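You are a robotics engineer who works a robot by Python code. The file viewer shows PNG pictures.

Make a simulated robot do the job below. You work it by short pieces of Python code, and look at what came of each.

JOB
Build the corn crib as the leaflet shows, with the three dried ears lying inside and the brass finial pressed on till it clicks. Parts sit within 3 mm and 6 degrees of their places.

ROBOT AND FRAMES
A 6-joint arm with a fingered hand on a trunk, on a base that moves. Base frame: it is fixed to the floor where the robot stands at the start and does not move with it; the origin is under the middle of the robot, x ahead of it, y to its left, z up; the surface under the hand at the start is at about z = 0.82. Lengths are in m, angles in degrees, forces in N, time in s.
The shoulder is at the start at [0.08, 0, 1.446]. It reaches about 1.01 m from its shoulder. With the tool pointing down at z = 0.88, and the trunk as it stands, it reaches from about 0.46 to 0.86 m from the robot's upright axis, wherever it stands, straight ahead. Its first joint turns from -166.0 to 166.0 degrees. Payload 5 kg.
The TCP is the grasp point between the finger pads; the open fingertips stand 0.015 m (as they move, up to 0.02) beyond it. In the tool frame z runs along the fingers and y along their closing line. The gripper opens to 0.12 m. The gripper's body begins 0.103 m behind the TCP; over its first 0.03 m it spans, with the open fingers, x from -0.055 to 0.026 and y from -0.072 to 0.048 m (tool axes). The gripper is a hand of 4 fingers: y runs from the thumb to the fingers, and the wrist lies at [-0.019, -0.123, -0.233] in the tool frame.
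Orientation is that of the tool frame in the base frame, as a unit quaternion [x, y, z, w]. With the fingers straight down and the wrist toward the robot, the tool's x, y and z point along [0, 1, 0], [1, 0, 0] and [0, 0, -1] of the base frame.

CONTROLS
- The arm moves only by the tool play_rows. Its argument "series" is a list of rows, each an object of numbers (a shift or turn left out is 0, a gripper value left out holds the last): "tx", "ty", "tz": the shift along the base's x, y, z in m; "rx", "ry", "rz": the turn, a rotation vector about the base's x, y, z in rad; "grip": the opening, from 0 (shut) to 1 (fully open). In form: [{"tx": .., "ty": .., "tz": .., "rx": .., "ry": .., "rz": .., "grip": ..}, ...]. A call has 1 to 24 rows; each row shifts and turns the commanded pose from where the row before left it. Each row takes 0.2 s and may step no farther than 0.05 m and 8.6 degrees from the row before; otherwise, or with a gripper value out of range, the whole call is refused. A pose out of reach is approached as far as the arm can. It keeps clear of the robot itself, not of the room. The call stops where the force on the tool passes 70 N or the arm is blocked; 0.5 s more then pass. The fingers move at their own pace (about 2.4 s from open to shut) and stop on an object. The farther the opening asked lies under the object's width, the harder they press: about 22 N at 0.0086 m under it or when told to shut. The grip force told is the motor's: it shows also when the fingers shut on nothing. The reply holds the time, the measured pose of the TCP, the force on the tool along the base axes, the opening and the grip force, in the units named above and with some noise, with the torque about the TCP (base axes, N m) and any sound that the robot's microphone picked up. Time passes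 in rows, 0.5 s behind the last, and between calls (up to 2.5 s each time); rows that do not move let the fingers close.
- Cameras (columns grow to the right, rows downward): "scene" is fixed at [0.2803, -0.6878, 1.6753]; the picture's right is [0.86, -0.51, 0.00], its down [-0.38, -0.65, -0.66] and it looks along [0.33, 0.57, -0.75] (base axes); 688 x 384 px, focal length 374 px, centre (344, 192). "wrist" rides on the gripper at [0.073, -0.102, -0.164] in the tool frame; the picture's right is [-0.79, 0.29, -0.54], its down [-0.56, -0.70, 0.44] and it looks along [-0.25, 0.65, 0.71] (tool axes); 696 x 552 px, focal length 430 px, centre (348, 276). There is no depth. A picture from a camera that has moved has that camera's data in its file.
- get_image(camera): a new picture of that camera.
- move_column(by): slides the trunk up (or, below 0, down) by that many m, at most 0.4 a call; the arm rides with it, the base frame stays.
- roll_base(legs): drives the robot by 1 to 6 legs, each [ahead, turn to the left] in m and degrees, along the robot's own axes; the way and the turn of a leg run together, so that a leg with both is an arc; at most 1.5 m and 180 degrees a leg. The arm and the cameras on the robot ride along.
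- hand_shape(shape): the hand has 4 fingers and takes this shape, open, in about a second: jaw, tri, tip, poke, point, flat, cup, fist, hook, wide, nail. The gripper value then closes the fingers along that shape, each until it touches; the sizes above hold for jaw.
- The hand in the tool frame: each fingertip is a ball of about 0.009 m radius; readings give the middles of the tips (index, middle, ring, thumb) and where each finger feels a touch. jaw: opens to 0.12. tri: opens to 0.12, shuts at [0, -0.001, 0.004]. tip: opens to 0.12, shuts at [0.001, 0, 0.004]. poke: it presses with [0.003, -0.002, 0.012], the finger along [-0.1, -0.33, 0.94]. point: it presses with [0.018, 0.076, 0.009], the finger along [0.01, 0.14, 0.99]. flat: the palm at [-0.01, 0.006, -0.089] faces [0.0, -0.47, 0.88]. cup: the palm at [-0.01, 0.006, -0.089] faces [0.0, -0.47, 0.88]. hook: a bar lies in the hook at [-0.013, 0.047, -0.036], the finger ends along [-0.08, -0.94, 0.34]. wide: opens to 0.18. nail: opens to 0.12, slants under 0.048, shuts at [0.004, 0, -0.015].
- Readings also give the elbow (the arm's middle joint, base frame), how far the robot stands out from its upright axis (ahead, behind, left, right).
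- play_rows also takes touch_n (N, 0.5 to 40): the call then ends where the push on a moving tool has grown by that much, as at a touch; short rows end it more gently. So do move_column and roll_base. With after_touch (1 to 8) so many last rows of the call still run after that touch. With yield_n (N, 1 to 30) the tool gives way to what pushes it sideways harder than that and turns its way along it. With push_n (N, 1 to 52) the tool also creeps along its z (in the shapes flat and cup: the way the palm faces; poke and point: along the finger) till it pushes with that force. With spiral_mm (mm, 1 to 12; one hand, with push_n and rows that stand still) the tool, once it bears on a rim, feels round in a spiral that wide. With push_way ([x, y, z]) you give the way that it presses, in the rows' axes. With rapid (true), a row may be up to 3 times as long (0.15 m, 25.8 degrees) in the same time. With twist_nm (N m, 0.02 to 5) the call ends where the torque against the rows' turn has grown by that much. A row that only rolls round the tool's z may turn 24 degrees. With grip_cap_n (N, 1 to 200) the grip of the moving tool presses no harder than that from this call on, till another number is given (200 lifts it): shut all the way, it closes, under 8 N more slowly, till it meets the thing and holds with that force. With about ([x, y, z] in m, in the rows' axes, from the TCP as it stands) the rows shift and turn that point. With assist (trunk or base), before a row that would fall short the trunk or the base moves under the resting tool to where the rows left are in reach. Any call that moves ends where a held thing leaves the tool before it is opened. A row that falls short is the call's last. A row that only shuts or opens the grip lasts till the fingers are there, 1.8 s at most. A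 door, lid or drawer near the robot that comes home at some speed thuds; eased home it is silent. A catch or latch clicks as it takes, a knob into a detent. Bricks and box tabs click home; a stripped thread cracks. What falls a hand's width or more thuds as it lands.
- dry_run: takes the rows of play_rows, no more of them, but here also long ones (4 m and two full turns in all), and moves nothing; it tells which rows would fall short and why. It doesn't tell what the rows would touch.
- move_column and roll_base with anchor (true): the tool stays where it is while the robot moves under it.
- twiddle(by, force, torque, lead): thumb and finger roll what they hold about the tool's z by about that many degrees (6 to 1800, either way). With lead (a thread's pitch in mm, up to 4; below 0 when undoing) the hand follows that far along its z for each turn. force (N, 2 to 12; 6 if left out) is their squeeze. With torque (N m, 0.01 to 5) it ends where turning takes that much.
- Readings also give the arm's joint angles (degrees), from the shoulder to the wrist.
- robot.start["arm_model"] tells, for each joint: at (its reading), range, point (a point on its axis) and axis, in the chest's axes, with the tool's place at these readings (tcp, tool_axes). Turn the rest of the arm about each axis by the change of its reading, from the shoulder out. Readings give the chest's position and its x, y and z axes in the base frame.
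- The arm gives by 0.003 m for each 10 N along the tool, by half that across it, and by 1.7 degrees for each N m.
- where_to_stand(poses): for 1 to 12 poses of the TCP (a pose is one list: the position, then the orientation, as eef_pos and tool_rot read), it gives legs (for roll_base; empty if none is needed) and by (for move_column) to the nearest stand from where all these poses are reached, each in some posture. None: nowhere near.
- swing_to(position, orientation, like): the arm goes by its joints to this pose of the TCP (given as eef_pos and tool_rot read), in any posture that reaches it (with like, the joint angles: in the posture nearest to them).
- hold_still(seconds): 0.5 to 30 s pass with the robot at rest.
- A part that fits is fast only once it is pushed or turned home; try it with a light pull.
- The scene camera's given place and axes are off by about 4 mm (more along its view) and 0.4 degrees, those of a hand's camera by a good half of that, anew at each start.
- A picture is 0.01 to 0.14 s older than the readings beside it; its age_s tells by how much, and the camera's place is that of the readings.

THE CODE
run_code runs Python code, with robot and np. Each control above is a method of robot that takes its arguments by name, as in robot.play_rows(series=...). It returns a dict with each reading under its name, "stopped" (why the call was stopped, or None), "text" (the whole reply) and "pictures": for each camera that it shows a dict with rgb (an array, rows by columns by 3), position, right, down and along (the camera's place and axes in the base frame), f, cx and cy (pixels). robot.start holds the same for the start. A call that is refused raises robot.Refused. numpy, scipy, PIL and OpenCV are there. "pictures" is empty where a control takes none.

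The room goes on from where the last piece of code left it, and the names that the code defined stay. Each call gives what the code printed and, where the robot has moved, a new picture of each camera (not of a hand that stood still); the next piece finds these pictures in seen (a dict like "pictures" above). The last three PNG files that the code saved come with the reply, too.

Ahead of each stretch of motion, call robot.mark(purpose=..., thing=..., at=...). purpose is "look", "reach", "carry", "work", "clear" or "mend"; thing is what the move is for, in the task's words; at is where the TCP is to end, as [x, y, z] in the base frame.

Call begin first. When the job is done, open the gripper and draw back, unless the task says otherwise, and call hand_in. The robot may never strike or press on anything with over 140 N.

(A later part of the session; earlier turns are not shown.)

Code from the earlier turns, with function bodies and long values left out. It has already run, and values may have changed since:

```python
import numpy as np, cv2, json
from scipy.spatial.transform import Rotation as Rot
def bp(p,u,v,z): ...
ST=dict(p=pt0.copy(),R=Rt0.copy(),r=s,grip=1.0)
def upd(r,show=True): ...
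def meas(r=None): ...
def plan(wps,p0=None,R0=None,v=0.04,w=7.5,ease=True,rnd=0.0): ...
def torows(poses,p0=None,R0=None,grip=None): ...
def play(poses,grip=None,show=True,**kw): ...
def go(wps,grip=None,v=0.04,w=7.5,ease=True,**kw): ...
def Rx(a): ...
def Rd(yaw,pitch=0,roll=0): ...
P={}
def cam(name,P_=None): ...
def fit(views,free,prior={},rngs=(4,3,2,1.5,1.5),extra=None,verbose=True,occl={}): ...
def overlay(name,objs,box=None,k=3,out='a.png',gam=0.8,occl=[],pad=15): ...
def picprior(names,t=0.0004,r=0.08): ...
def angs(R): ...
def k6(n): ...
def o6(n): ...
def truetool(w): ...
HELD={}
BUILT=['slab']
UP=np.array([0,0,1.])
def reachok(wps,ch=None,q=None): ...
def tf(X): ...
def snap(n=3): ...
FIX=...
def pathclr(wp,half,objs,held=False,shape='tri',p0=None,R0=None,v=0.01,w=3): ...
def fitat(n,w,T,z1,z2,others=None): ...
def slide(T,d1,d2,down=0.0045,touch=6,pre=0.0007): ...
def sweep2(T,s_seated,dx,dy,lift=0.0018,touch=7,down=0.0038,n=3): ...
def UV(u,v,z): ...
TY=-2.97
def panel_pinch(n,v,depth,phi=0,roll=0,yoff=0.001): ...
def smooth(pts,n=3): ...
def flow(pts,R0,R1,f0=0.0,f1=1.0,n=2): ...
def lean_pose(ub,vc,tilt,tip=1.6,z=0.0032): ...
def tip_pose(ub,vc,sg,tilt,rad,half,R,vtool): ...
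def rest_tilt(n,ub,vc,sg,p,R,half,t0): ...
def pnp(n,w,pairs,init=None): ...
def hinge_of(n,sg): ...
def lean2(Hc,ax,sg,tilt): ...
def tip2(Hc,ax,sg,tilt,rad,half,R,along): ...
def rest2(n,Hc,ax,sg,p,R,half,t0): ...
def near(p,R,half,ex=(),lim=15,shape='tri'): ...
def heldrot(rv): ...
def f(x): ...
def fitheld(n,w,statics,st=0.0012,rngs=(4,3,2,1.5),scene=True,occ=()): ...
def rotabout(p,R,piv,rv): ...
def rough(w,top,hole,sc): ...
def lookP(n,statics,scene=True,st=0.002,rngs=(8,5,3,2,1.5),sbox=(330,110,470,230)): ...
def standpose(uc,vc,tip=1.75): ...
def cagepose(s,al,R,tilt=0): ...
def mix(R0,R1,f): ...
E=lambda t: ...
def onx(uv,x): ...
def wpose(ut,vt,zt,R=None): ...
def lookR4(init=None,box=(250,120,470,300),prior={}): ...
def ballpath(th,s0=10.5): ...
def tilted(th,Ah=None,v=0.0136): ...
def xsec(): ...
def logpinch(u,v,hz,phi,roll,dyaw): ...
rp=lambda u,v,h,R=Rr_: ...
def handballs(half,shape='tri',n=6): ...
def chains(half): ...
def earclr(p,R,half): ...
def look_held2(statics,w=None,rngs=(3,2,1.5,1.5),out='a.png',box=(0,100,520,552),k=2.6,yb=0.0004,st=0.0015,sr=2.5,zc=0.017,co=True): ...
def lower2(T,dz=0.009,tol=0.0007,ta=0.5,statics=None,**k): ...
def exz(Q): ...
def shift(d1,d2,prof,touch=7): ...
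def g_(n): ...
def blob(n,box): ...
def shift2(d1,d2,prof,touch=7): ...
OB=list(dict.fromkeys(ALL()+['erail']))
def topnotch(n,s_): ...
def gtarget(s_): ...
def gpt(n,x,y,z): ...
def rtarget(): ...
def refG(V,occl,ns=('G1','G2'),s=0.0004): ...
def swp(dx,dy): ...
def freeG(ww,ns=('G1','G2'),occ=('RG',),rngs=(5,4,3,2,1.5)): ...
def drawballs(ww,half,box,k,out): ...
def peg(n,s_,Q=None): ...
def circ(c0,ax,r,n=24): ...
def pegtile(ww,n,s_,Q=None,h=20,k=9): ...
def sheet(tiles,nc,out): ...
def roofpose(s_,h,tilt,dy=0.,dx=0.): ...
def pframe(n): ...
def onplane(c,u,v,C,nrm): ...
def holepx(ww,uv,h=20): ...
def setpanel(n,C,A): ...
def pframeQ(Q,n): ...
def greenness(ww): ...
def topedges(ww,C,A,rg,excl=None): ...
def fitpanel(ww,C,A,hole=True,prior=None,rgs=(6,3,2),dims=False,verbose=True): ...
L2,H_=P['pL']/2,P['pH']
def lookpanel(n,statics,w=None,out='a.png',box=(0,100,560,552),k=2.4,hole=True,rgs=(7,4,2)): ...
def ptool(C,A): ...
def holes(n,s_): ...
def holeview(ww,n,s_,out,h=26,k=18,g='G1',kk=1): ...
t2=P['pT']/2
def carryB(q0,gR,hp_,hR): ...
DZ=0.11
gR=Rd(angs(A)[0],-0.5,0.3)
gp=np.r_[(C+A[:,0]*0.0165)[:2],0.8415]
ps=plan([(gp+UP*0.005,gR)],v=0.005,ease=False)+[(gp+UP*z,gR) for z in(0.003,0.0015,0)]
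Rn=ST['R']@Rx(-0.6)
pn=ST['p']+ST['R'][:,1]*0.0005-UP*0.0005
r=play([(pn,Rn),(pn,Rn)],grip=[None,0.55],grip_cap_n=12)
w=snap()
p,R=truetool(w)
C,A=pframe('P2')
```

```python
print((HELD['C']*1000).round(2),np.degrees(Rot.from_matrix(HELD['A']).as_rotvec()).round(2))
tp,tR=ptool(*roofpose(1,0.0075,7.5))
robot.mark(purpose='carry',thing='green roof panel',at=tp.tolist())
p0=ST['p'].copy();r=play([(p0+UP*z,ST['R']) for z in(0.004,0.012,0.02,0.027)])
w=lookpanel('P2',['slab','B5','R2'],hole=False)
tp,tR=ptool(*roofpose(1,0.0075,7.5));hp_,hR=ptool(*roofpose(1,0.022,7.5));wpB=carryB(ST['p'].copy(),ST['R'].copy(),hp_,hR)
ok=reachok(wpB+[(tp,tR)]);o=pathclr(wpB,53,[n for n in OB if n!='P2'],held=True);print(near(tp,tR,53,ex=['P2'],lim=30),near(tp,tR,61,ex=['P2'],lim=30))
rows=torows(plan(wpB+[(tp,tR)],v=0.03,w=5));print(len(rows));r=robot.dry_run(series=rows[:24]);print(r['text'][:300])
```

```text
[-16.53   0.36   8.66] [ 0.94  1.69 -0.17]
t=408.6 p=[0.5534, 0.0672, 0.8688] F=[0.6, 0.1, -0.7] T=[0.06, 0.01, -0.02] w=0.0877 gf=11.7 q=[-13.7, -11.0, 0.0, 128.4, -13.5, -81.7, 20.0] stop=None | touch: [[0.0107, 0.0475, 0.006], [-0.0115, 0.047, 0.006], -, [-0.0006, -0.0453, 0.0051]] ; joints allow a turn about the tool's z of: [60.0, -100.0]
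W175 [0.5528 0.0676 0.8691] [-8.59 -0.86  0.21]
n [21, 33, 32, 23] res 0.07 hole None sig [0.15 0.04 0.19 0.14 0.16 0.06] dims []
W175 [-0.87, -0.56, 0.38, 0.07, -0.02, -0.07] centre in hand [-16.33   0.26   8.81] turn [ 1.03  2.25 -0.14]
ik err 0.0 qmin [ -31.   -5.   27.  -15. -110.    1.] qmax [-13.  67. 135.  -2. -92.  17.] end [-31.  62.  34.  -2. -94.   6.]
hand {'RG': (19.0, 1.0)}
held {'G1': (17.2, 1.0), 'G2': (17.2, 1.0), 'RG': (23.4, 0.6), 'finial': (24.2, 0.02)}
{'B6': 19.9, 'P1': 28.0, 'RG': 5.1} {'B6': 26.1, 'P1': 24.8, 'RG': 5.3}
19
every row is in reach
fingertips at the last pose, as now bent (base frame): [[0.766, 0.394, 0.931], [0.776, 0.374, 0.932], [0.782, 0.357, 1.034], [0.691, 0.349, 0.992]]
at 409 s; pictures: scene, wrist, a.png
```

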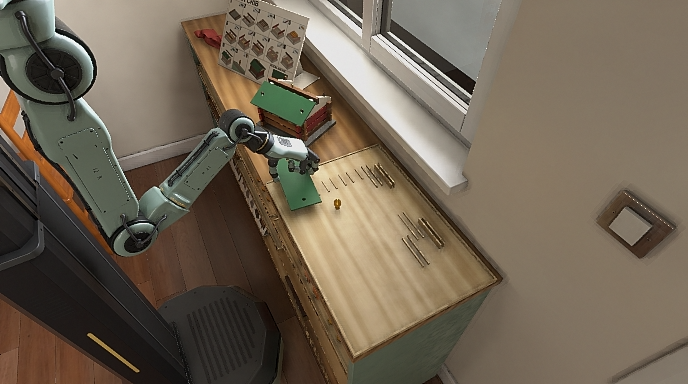

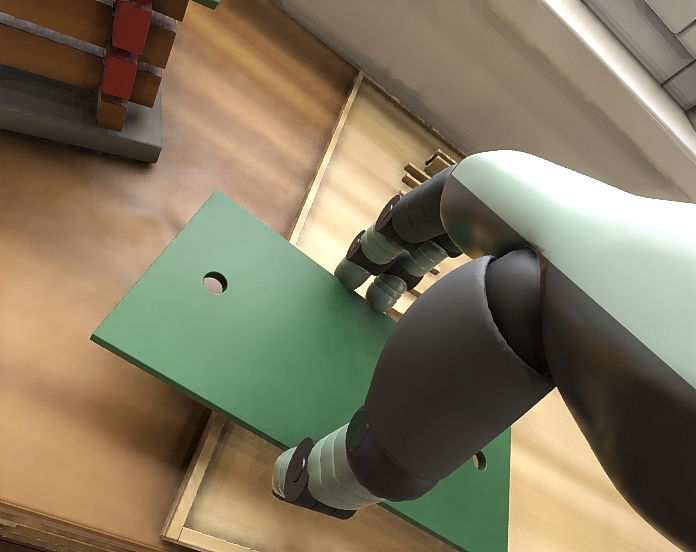

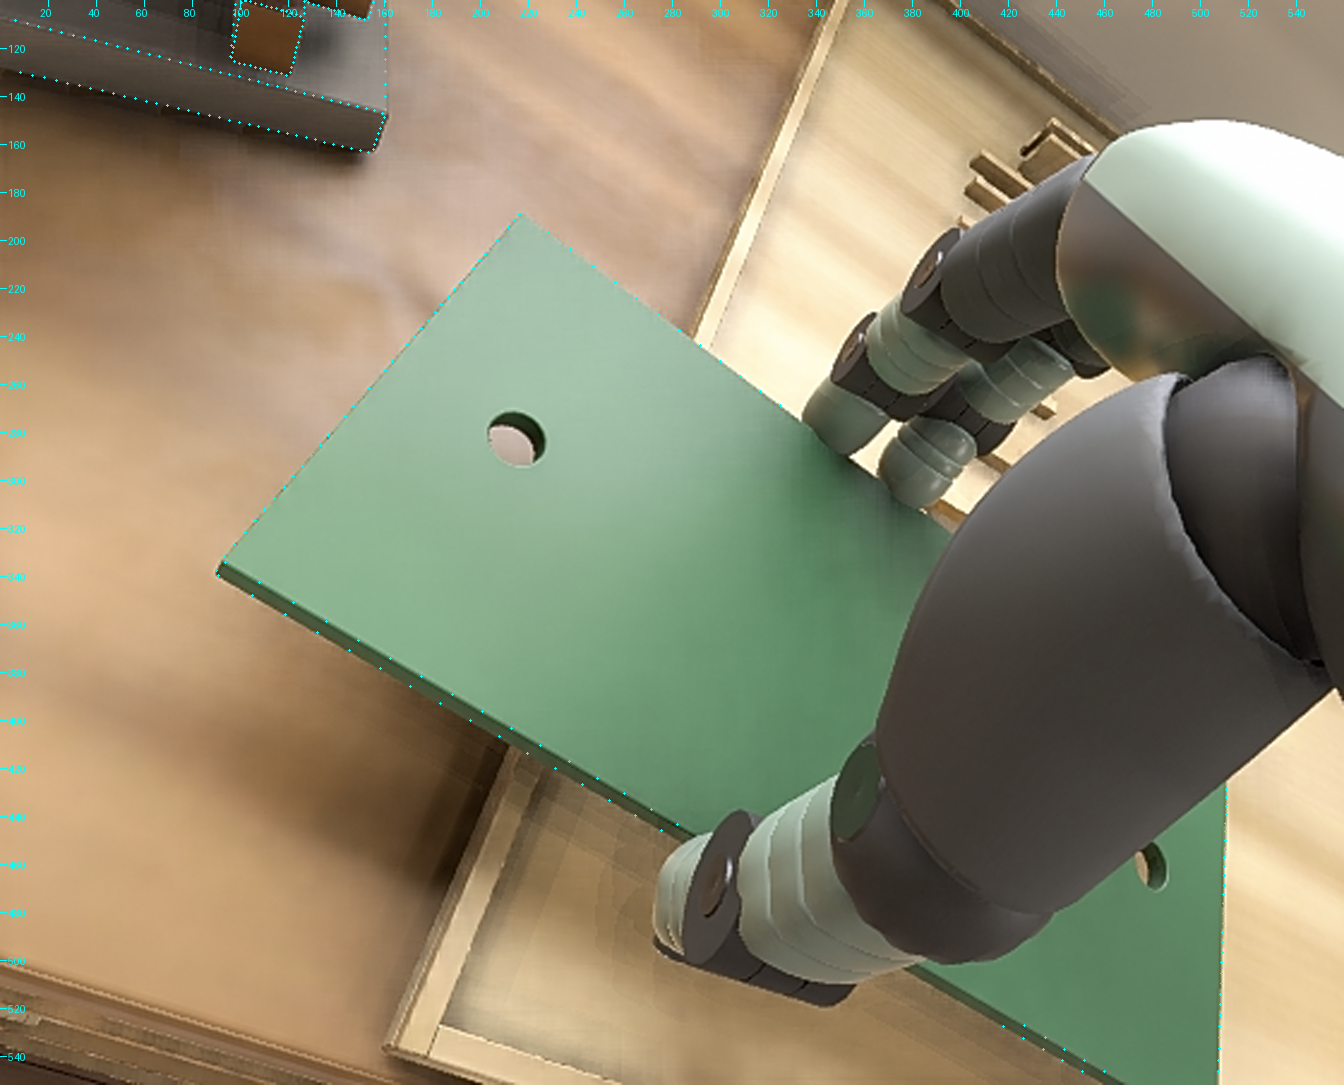

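```python
r=go(wpB,v=0.027,w=4.5)
w=lookpanel('P2',BUILT,hole=False,box=(0,60,600,552),k=2.3);holes('P2',1)
```

```text
t=409.7 p=[0.5579, 0.0687, 0.9024] F=[-0.5, 0.0, -1.0] T=[-0.02, 0.0, -0.03] w=0.0659 gf=10.7 q=[-13.6, -8.0, 0.0, 131.6, -13.3, -87.9, 18.4] stop=stopped in row 4: the held thing left the tool; the commanded pose is now the measured one | joints allow a turn about the tool's z of: [50.0, -90.0] ; stopped in row 4: the held thing left the tool; the commanded pose is now the measured one
W176 [0.5579 0.0696 0.9028] [-8.67 -1.02  0.13]
Traceback (most recent call last):
  File "code286", line 2, in <module>
    w=lookpanel('P2',BUILT,hole=False,box=(0,60,600,552),k=2.3);holes('P2',1)
  File "code273", line 7, in lookpanel
    C,A=fitpanel(w,C,A,hole=hole,rgs=rgs if it==0 else (2,),verbose=it==1);setpanel(n,C,A);HELD['C']=(C-p)@R;HELD['A']=R.T@A
        ~~~~~~~~^^^^^^^^^^^^^^^^^^^^^^^^^^^^^^^^^^^^^^^^^^^^^^^^^^^^^^^^^^
  File "code272", line 36, in fitpanel
    s=least_squares(f,np.zeros(8 if dims else 6),loss='soft_l1');C,A=st(s.x)
  File "code272", line 32, in f
    r=list(((proj(c,C2+(Lc*dm)@A2.T)-M)*N).sum(1)/0.5)
                        ~~^~~
ValueError: operands could not be broadcast together with shapes (0,) (3,)
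at 410 s; pictures: scene, wrist
```

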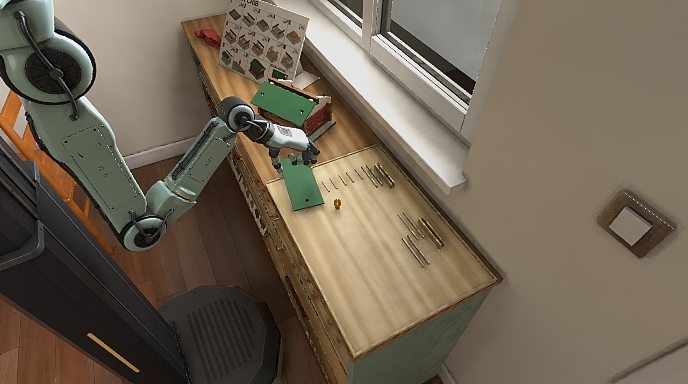

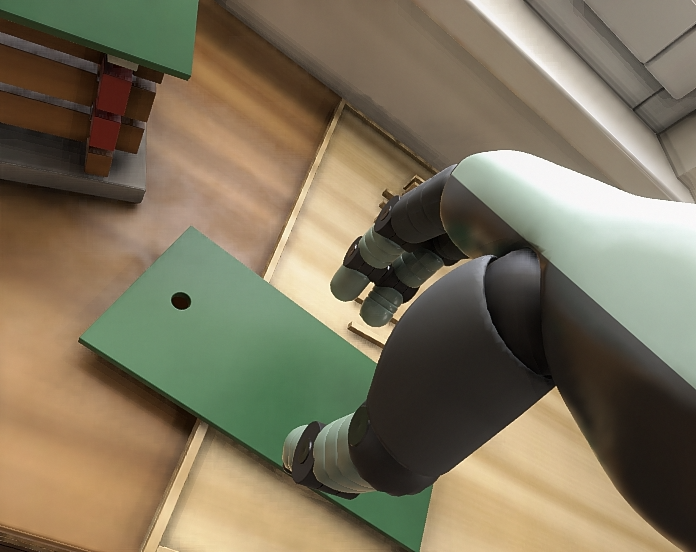

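```python
w='W176';print(ST['r']['text'][-400:])
for k in k6(w): P[k]=0.
fit({w:['slab','B5','B2','R2','R4','P1']},k6(w),picprior([w],0.001,0.15),rngs=(4,3,2),verbose=False)
ST['p'],ST['R']=truetool(w);c=cam(w)
a,b=bp(c,191,226,0.840),bp(c,80,339,0.840);wv=(a-b)/np.linalg.norm(a-b);print(tf(a),tf(b),np.linalg.norm(a-b))
A=Rd(np.degrees(np.arctan2(wv[1],wv[0])),0,0.5);C=(a+b)/2-A[:,0]*L2+A[:,2]*0.003
C,A=fitpanel(w,C,A,rgs=(8,5,3,2));setpanel('P2',C,A);print(tf(C),angs(A))
for sx in(1,-1):
    for sy in(1,-1): print(sx,sy,tf(C+A@np.array([sx*L2,sy*H_/2,-P['pT']/2])).round(4))
overlay(w,['P2'],box=(0,150,520,552),k=2.6);overlay('S176',['P2'],box=(255,140,365,230),k=10,out='b.png')
print([(np.round(a_[0][:,0].min(),4),np.round(a_[0][:,0].max(),4),np.round(a_[0][:,1].max(),4),a_[1],a_[2]) for a_ in FIX['erail']])
```

```text
nts allow a turn about the tool's z of: [50.0, -90.0]
trunk travel left (down, up): [-0.665, 0.175]
robot x, y, heading: [0.0779, 0.0021, 0.0]
stands out: [0.567, 0.296, 0.338, 0.338]
chest position: [0.0717, 0.0004, 1.3852]
chest axes: [[1.0, 0.0008, 0.0006], [-0.0008, 1.0, 0.0001], [-0.0006, -0.0001, 1.0]]
stopped in row 4: the held thing left the tool; the commanded pose is now the measured one
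[0.6273 0.1905 0.84  ] [0.5369 0.2045 0.84  ] 0.09141751555230523
n [46, 52, 32, 10] res 0.05 hole [0.13 0.2 ] sig [0.11 0.06 0.18 0.2  0.12 0.07] dims []
[0.5656 0.0895 0.8357] [-12.2   -0.97   0.07]
1 1 [0.6282 0.1907 0.8395]
1 -1 [0.5382 0.2053 0.8379]
-1 1 [ 0.593  -0.0263  0.8392]
-1 -1 [ 0.5029 -0.0116  0.8377]
[(np.float64(0.593), np.float64(0.5965), np.float64(0.8333), 0.012, 0.0625), (np.float64(0.627), np.float64(0.6305), np.float64(0.8333), 0.012, 0.0625), (np.float64(0.6537), np.float64(0.6572), np.float64(0.8333), 0.012, 0.0625), (np.float64(0.6855), np.float64(0.689), np.float64(0.8333), 0.012, 0.0625), (np.float64(0.7124), np.float64(0.7159), np.float64(0.8333), 0.012, 0.0625), (np.float64(0.746), np.float64(0.7495), np.float64(0.8333), 0.012, 0.0625)]
at 410 s; pictures: a.png, b.png
```

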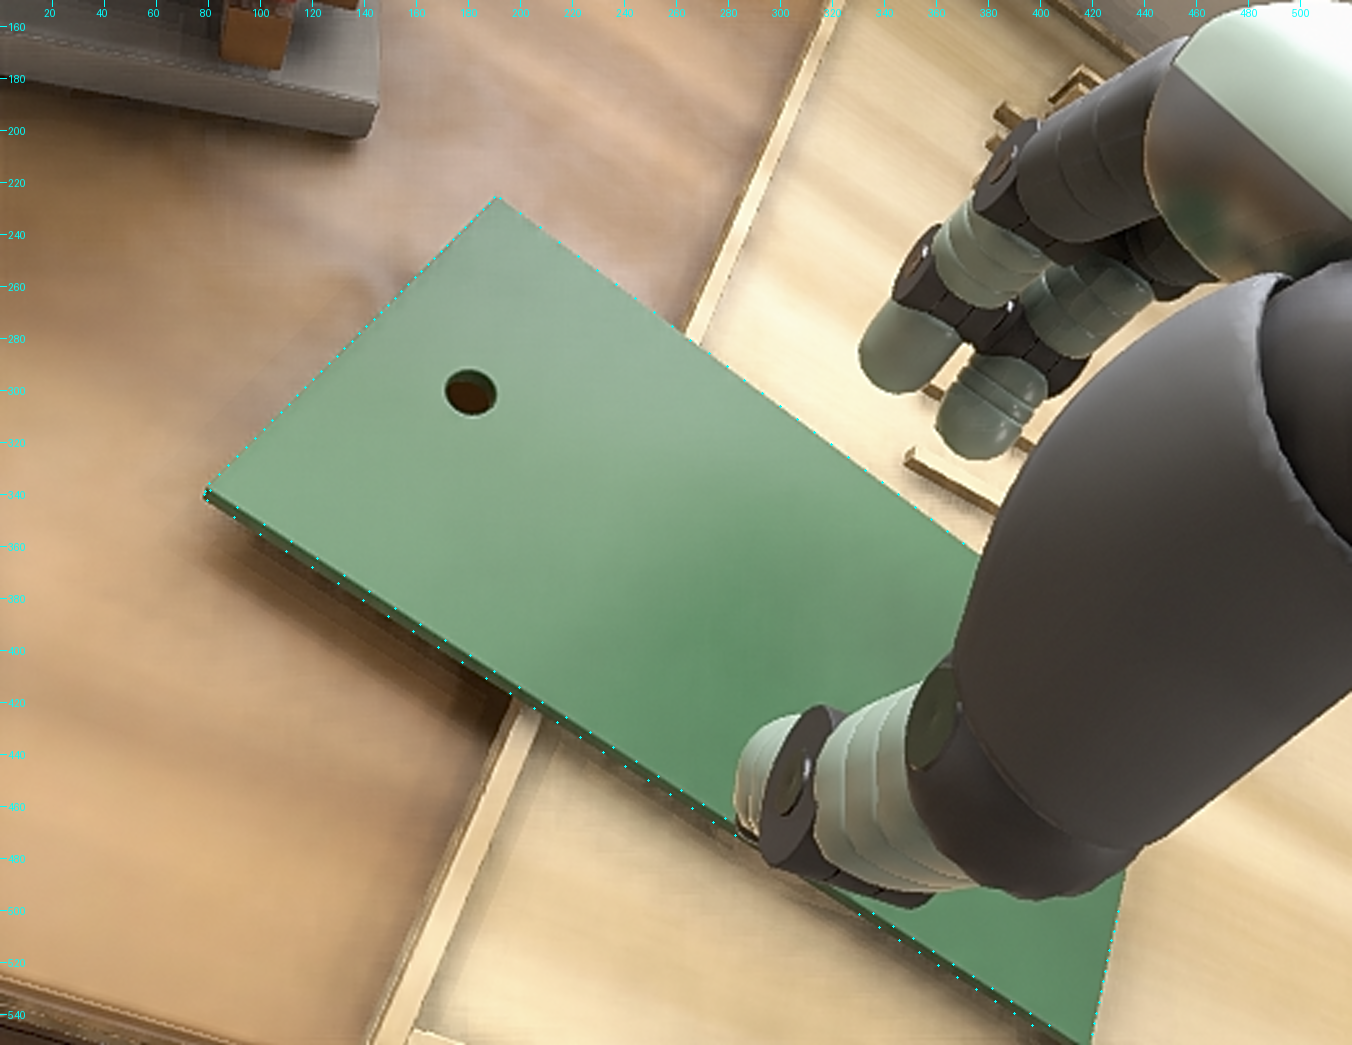

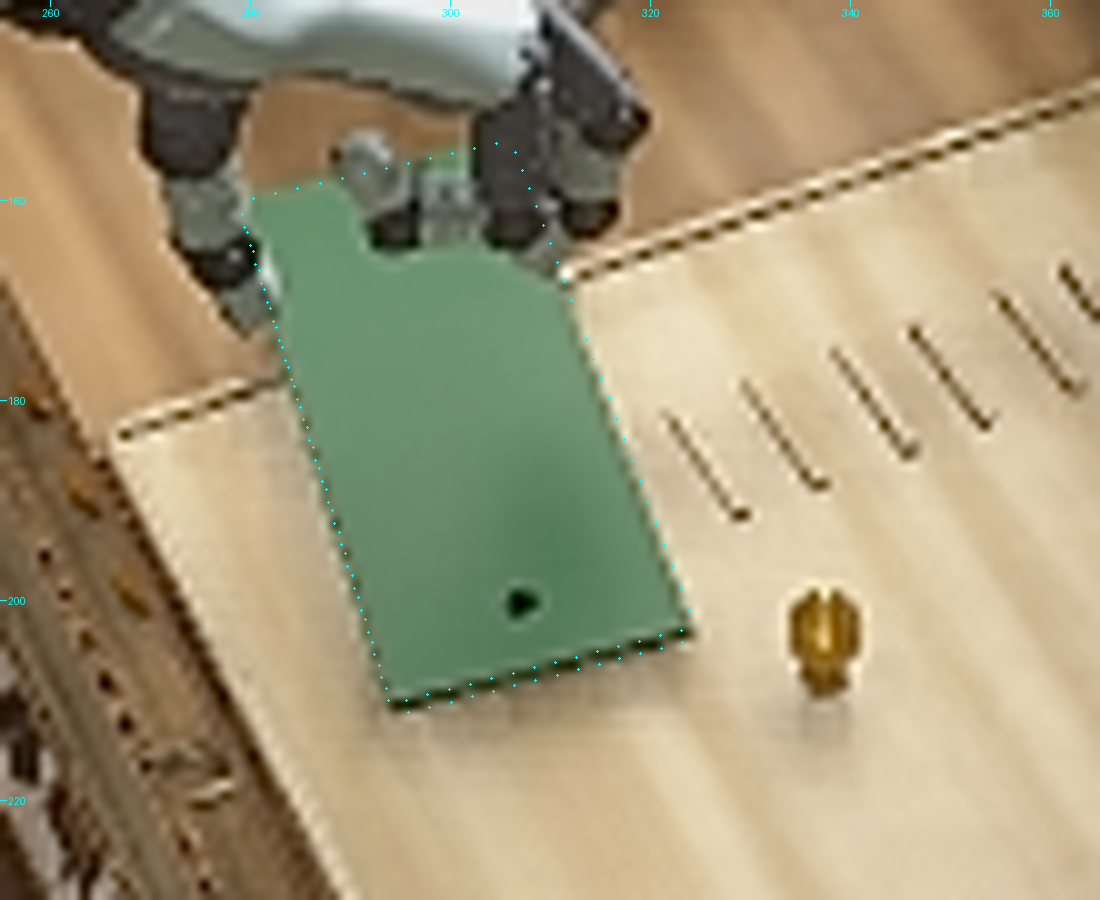

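```python
C,A=pframe('P2');A=Rd(angs(A)[0],0,0);C[2]=0.8362;setpanel('P2',C,A)
off=0.008;gR=Rd(angs(A)[0],-0.9,0.2);gp=np.r_[(C+A[:,0]*off)[:2],0.8415]
print(near(gp,gR,61,lim=12),near(gp,gR,53,ex=['P2'],lim=12))
mR=Rd(TY+6,-0.9,-4.4);mp=np.r_[UV(0.552,0.154,0)[:2],0.8385];print(near(mp,mR,53,ex=['P2'],lim=30),angs(mR))
HELD['C']=np.array([-off,0,0.0052]);HELD['A']=np.eye(3)
print([tf(mp+mR@(HELD['C']+np.array([sx*L2,sy*H_/2,t2]))).round(4) for sx in(1,-1) for sy in(1,-1)])
p0=ST['p'].copy();ps=plan([(gp+UP*0.045,mix(ST['R'],gR,0.7)),(gp+UP*0.03,gR)],v=0.006,w=1.5)+plan([(gp+UP*0.005,gR)],p0=gp+UP*0.03,R0=gR,v=0.005,ease=False)+[(gp+UP*z,gR) for z in(0.003,0.0015,0)]
print(len(ps));robot.mark(purpose='mend',thing='green roof panel (slipped from the fingertips)',at=gp.tolist())
r=play(ps,grip=0.86,touch_n=2.0)
w=snap();p,R=truetool(w);C2,A2=fitpanel(w,C,A);print('in hand',((C2-p)@R*1000).round(2),np.degrees(Rot.from_matrix(R.T@A2).as_rotvec()).round(2))
```

```text
{'P2': 5.2, 'floor': -2.9, 'table': 1.4, 'erail': 5.2} {'floor': -3.0, 'table': 1.3, 'erail': 9.3}
{'floor': 7.2, 'table': -1.7, 'rim': 3.5} [ 3.03 -0.9  -4.4 ]
[array([0.587 , 0.2592, 0.8233]), array([0.4963, 0.2497, 0.8219]), array([0.6097, 0.0412, 0.8402]), array([0.519 , 0.0317, 0.8388])]
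15
t=413.8 p=[0.57, 0.0666, 0.843] F=[-0.3, 0.5, 1.8] T=[0.0, -0.11, 0.01] w=0.1041 gf=0.0 q=[-14.0, -9.6, 0.0, 122.3, -15.8, -78.1, 24.8] stop=stopped in row 15: the force on the tool changed by as much as was asked; the commanded pose now lies on the row's line, as far along as the tool got | touch: [-, [-0.017, 0.0624, 0.0158], -, -] ; joints allow a turn about the tool's z of: [60.0, -110.0] ; stopped in row 15: the force on the tool changed by as much as was asked; the commanded pose now lies on the row's line, as far along as the tool got
W177 [0.5703 0.0676 0.843 ] [-12.35  -0.97   0.37]
n [24, 37, 32, 20] res 0.1 hole [0.22 0.19] sig [0.13 0.05 0.15 0.16 0.15 0.06] dims []
in hand [-8.03  0.3   6.11] [ 0.08 -0.22 -0.09]
at 414 s; pictures: scene, wrist
```

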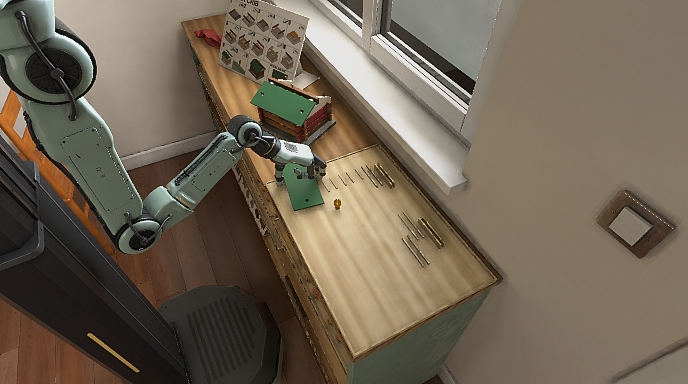

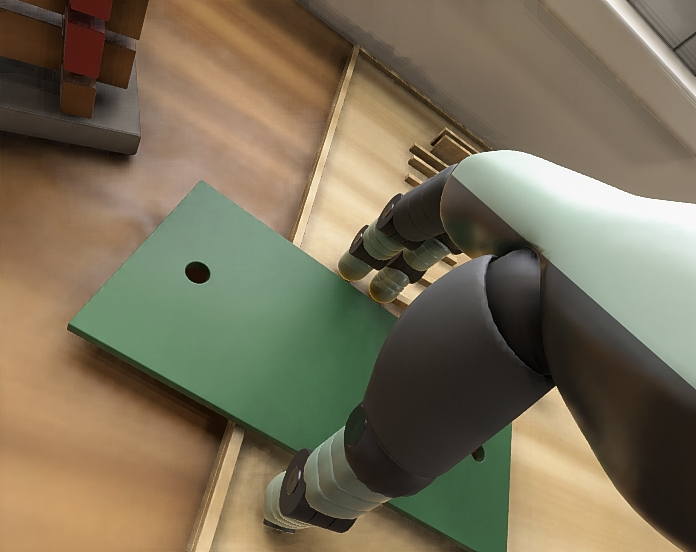

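```python
r=play([(ST['p'],ST['R'])],grip=0.55,grip_cap_n=10.5)
HELD['C']=(C2-p)@R;HELD['A']=R.T@A2;HELD['n']='P2'
def edgez(): return [round(1000*(HELD['C']+HELD['A']@np.array([0.008,s_*H_/2,-t2]))[2],2) for s_ in(1,-1)]
w=snap()
for k in k6(w): P[k]=0.
w=lookpanel('P2',[],w=w,out=None);print('top edge at fingers, thumb',edgez())
if edgez()[0]<4.2 and edgez()[1]<3.8:
    robot.mark(purpose='carry',thing='green roof panel',at=tp.tolist())
    p0=ST['p'].copy();r=play([(p0+UP*z,ST['R']) for z in(0.003,0.009,0.016,0.022)])
    w=lookpanel('P2',['slab','B5','R2'],hole=False);print('top edge at fingers, thumb',edgez(),ST['r']['fingertips'])
    tp,tR=ptool(*roofpose(1,0.0075,7.5));hp_,hR=ptool(*roofpose(1,0.021,7.5));wpB=carryB(ST['p'].copy(),ST['R'].copy(),hp_,hR)
    ok=reachok(wpB+[(tp,tR)]);o=pathclr(wpB,53,[n for n in OB if n!='P2'],held=True);print(near(tp,tR,53,ex=['P2'],lim=30),near(tp,tR,59,ex=['P2'],lim=30))
    rows=torows(plan(wpB+[(tp,tR)],v=0.03,w=5));print(len(rows));r=robot.dry_run(series=rows[:24]);print(r['text'][:100])
```

```text
t=414.5 p=[0.5701, 0.0664, 0.8431] F=[1.0, 0.5, 2.7] T=[-0.06, -0.08, -0.02] w=0.0854 gf=4.7 q=[-14.1, -9.6, 0.0, 122.4, -15.9, -78.1, 24.8] stop=None | mean force: [-0.28, 0.51, 2.57] ; touch: [[0.0109, 0.0445, 0.0054], [-0.0145, 0.0486, 0.011], -, [0.0003, -0.0486, 0.0044]] ; joints allow a turn about the tool's z of: [60.0, -110.0]
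W178 [0.5704 0.0674 0.8431] [-12.34  -1.05   0.33]
n [24, 35, 32, 22] res 0.08 hole [0.28 0.22] sig [0.12 0.05 0.15 0.15 0.14 0.05] dims []
W178 [0.0, 0.0, 0.0, 0.0, 0.0, 0.0] centre in hand [-8.25 -1.67  5.87] turn [ 0.16  0.04 -0.99]
top edge at fingers, thumb [np.float64(3.1), np.float64(2.84)]
t=415.8 p=[0.5705, 0.067, 0.8626] F=[-0.3, -0.2, 0.4] T=[0.0, -0.04, 0.02] w=0.0861 gf=10.7 q=[-13.9, -8.6, 0.0, 125.0, -15.6, -81.7, 23.7] stop=None | touch: [[0.011, 0.0446, 0.0048], [-0.0119, 0.0447, 0.0049], -, [0.0004, -0.0467, 0.0036]] ; joints allow a turn about the tool's z of: [60.0, -100.0]
W179 [0.5708 0.0669 0.863 ] [-12.39  -1.01   0.33]
n [24, 36, 32, 22] res 0.1 hole None sig [0.13 0.06 0.17 0.17 0.16 0.06] dims []
W179 [0.22, -0.6, 0.66, 0.06, -0.17, -0.1] centre in hand [-8.24 -1.18  5.8 ] turn [ 0.05 -0.29 -0.95]
top edge at fingers, thumb [np.float64(2.98), np.float64(2.89)] [[0.0114, 0.0511, 0.0049], [-0.0125, 0.0519, 0.0051], [-0.0329, -0.0069, -0.076], [-0.0001, -0.0542, 0.0025]]
ik err 0.0 qmin [ -30.   -3.   28.  -17. -110.    3.] qmax [-14.  66. 133.  -1. -92.  21.] end [-30.  63.  32.  -1. -94.   7.]
hand {'RG': (14.9, 1.0)}
held {'G1': (16.3, 1.0), 'G2': (16.3, 1.0), 'P1': (21.8, 0.17), 'RG': (24.3, 0.6), 'finial': (18.4, 0.02)}
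{'B6': 19.0, 'P1': 27.4, 'RG': 4.3} {'B6': 23.9, 'P1': 25.0, 'RG': 3.4}
19
every row is in reach
fingertips at the last pose, as now bent (base frame): [[0.77, 0.386, 0.929],
at 416 s; pictures: scene, wrist, a.png
```

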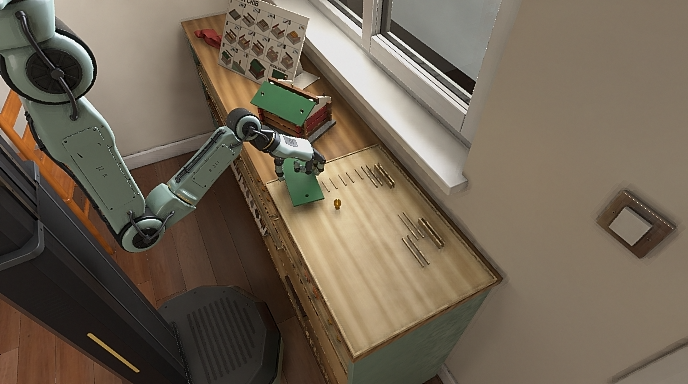

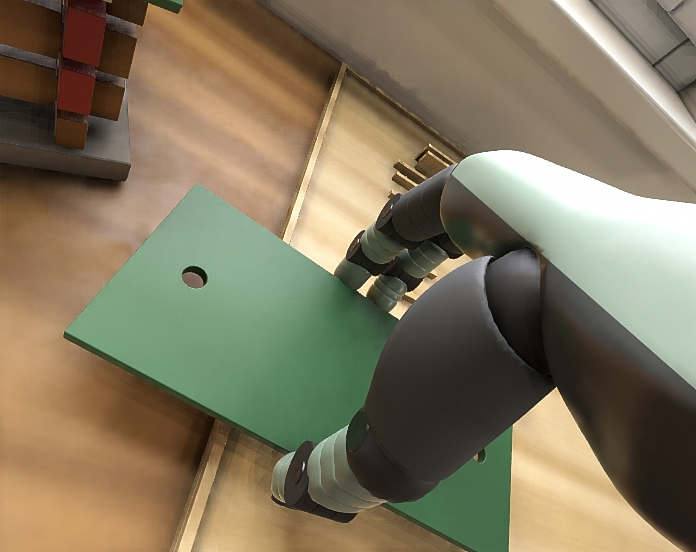

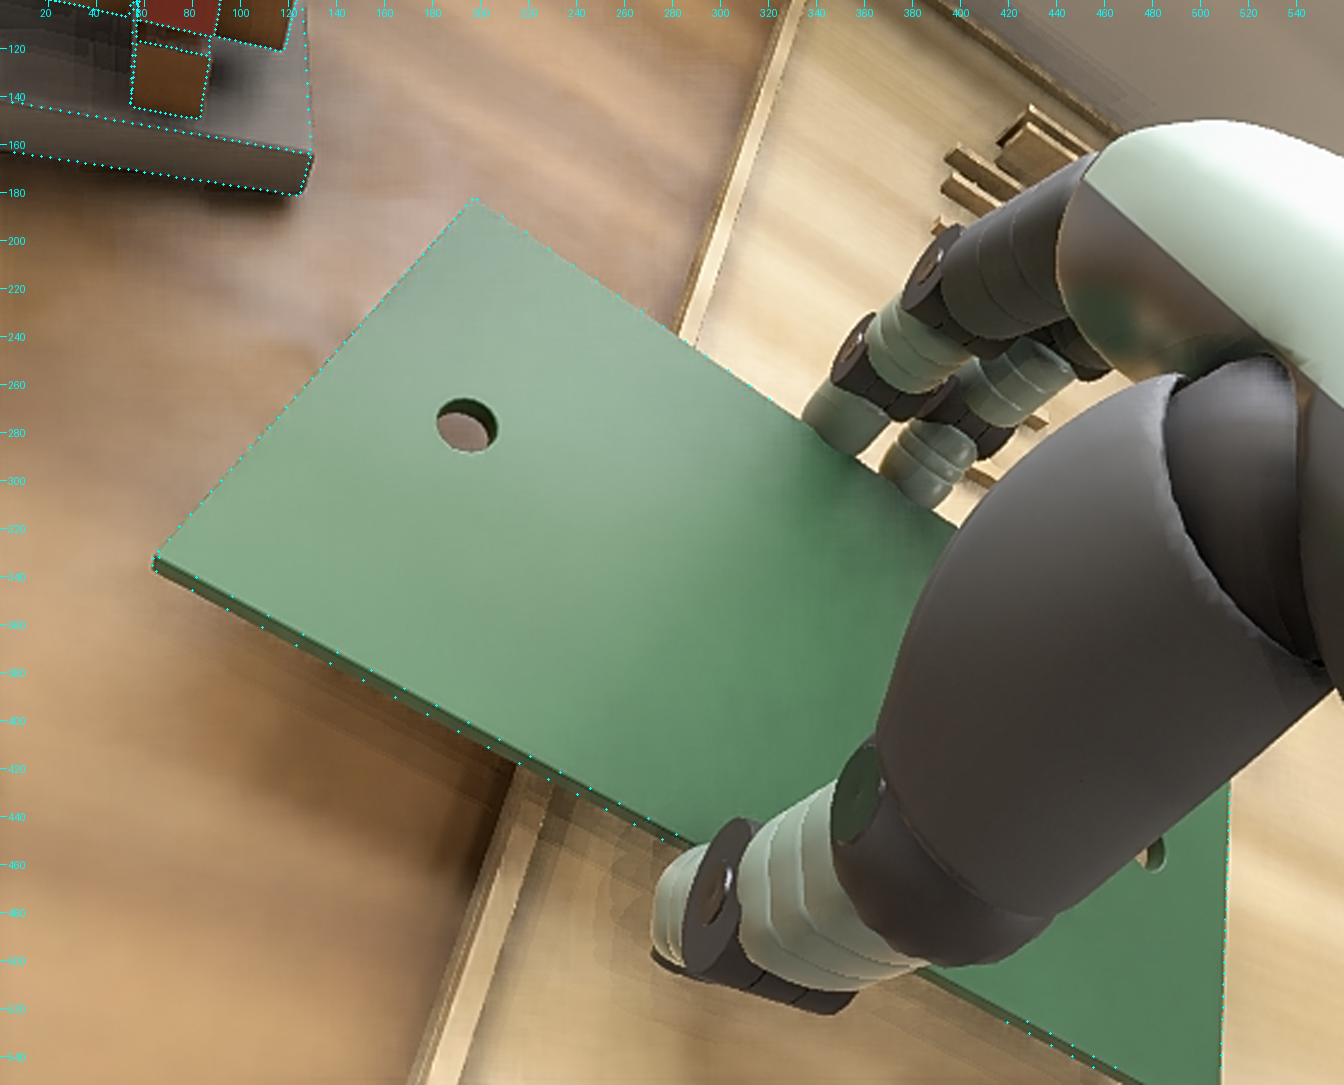

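```python
ps=plan(wpB,v=0.02,w=4);i=[j for j,(p,R) in enumerate(ps) if p[1]>0.105][0];print(len(ps),i,ps[i][0])
first=[(ST['p']+UP*0.004,ST['R'])]+ps[:i+1]
r=play(first)
if not r['stopped']:
    w=snap()
    for k in k6(w): P[k]=0.
    w=lookpanel('P2',[],w=w,hole=False,out=None);ez=edgez();print('top edge at fingers, thumb',ez)
    if ez[0]<3.8 and ez[1]<3.5:
        tp,tR=ptool(*roofpose(1,0.0075,7.5));hp_,hR=ptool(*roofpose(1,0.021,7.5))
        rest=[x for x in carryB(wpB[0][0],wpB[0][1],hp_,hR) if x[0][1]>ST['p'][1]+0.012]
        if reachok(rest):
            r=go(rest,v=0.022,w=4)
            if not r['stopped']: w=lookpanel('P2',BUILT,hole=False,box=(0,60,600,552),k=2.3);holes('P2',1);print(edgez())
```

```text
26 8 [0.6182 0.1178 1.0026]
t=418.4 p=[0.6169, 0.1176, 1.0048] F=[-0.5, -0.5, -1.1] T=[0.02, 0.0, -0.05] w=0.0874 gf=10.3 q=[-18.7, 9.5, 0.0, 131.7, -15.9, -103.5, 15.8] stop=None | touch: [[0.0113, 0.0452, 0.0054], [-0.0118, 0.0453, 0.005], -, [-0.0005, -0.0472, 0.004]] ; joints allow a turn about the tool's z of: [30.0, -70.0]
W180 [0.6172 0.1186 1.0046] [-6.13 -2.91  0.19]
n [24, 36, 32, 22] res 0.05 hole None sig [0.13 0.06 0.16 0.15 0.18 0.06] dims []
W180 [0.0, 0.0, 0.0, 0.0, 0.0, 0.0] centre in hand [-8.17 -1.04  6.  ] turn [-0.31 -0.22 -0.88]
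top edge at fingers, thumb [np.float64(2.89), np.float64(3.38)]
ik err 0.0 qmin [ -30.   14.   27.  -15. -110.    3.] qmax [-20.  67. 130.  -1. -92.  14.] end [-30.  66.  27.  -1. -92.   6.]
t=422.4 p=[0.7431, 0.3619, 0.9721] F=[0.3, -1.2, -0.1] T=[0.03, 0.0, 0.03] w=0.0864 gf=10.6 q=[-29.6, 65.5, 0.0, 27.9, -0.3, -92.4, 6.2] stop=None | touch: [[0.011, 0.0472, 0.0053], [-0.0116, 0.047, 0.005], -, [0.0002, -0.0458, 0.0041]] ; joints allow a turn about the tool's z of: [20.0, -10.0]
W181 [0.7431 0.3631 0.9723] [23.25 35.89 -0.22]
n [24, 36, 32, 21] res 0.07 hole None sig [0.05 0.07 0.21 0.07 0.23 0.05] dims []
W181 [-0.11, -1.26, -0.6, 0.02, 0.05, 0.11] centre in hand [-8.42 -0.61  6.27] turn [-0.05  0.46 -1.09]
  G1 along 0.62 across 0.48 height 20.82
  G2 along 0.80 across 1.02 height 18.03
  tilt [ 7.66  0.93 -0.25]
[np.float64(3.26), np.float64(3.35)]
at 422 s; pictures: scene, wrist, a.png
```

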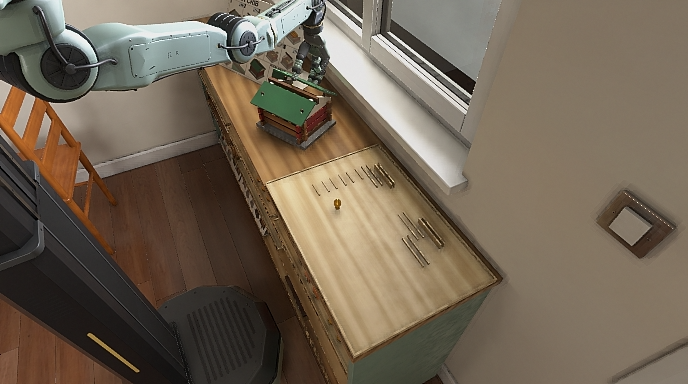

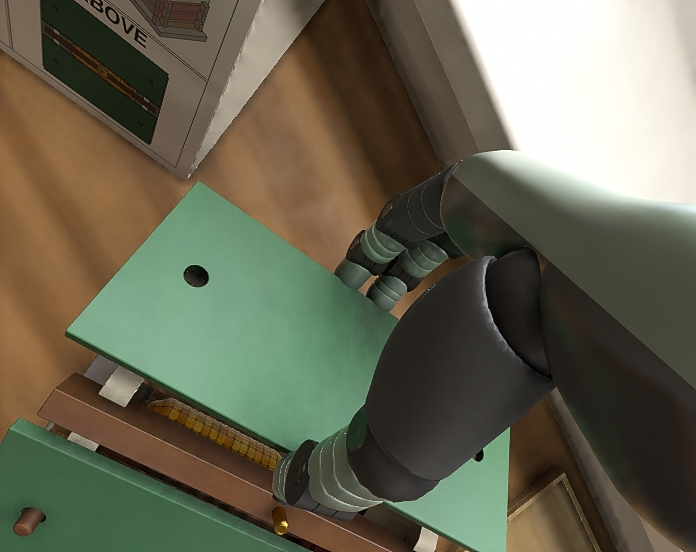

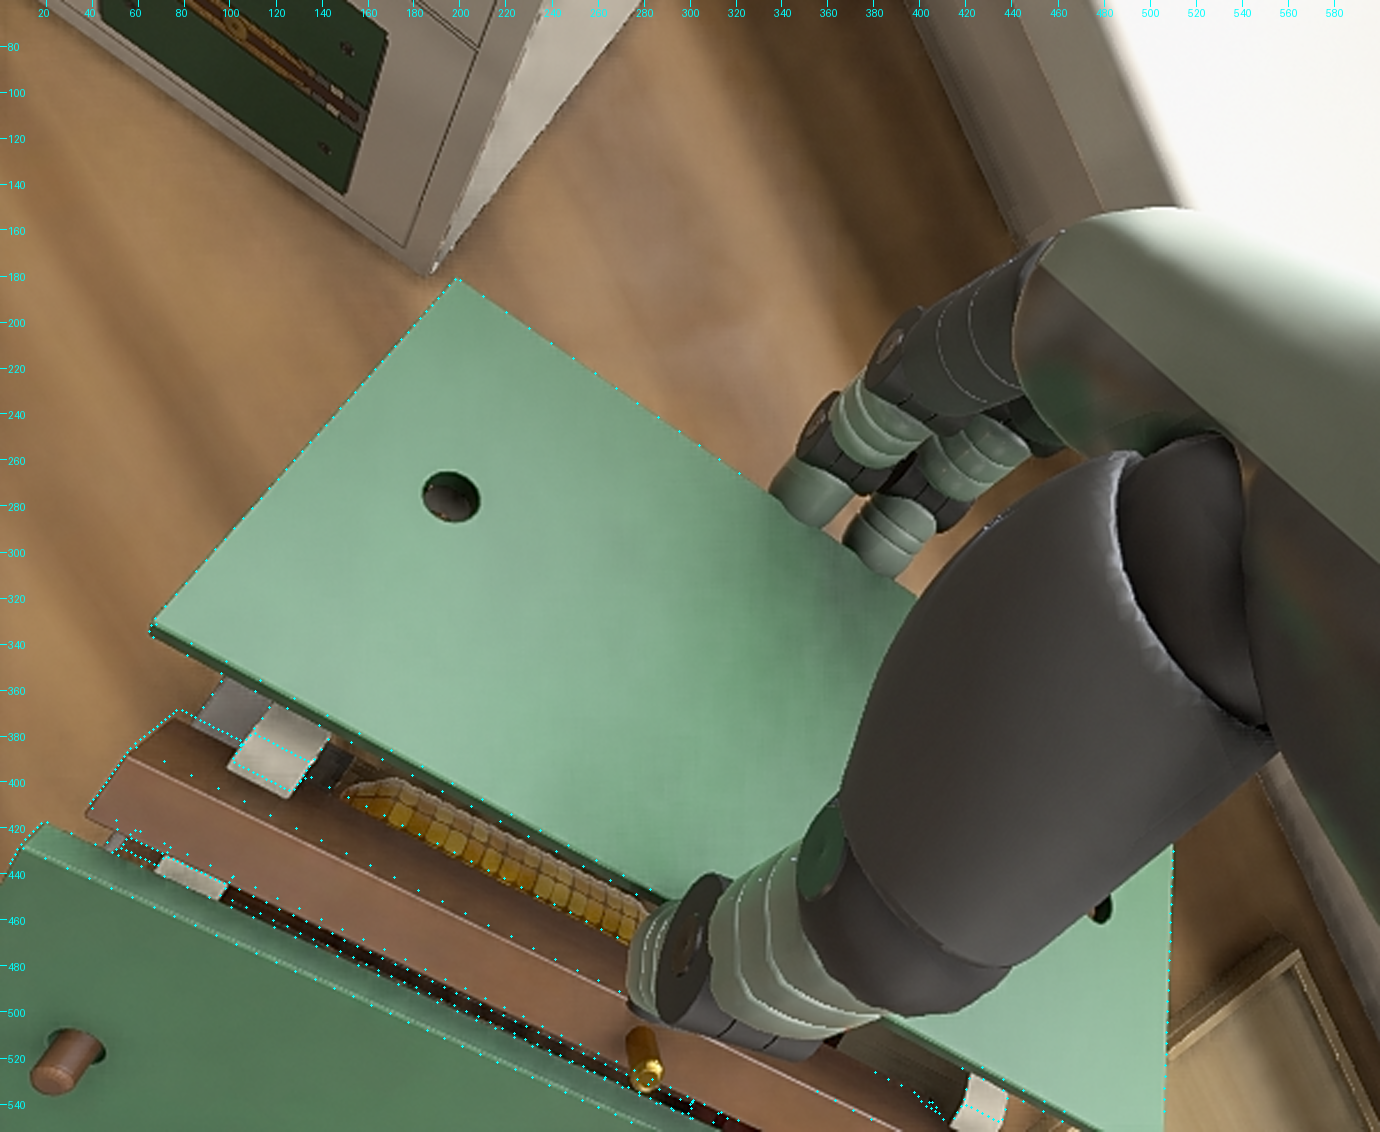

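```python
Pk2=dict(P)
for k in k6(w): P[k]=0.
P[w+'.ty']=-0.0025
fit({w:['G1','G2','RG']},k6(w),picprior([w],0.0012,0.15),rngs=(5,4,3,2,1.5),occl={w:['P1','P2']})
p,R=truetool(w);C,A=fitpanel(w,p+R@HELD['C'],R@HELD['A'],hole=True);setpanel('P2',C,A);holes('P2',1)
overlay(w,['G1','G2','RG','P1','P2'],box=(0,340,170,552),k=5.5,out='a.png');overlay(w,['G1','G2','RG','P1','P2'],box=(250,490,470,552),k=6,out='b.png')
sheet([pegtile(w,'G1',-1,h=24,k=12),holeview(w,'P2',1,None,h=24,k=12)],2,'c.png')
```

```text
W181.tx=0.30±0.55; W181.ty=-1.87±0.40; W181.tz=-0.08±0.28; W181.rx=-0.18±0.11; W181.ry=0.26±0.12; W181.rz=0.71±0.07
W181/G1:47,0.28  W181/G2:17,0.27  W181/RG:116,0.23
n [24, 36, 32, 21] res 0.06 hole [0.17 0.17] sig [0.04 0.06 0.18 0.06 0.2  0.04] dims []
  G1 along -0.04 across 1.84 height 20.80
  G2 along 0.14 across 0.41 height 17.91
  tilt [7.46 1.   0.42]
at 422 s; pictures: a.png, b.png, c.png
```

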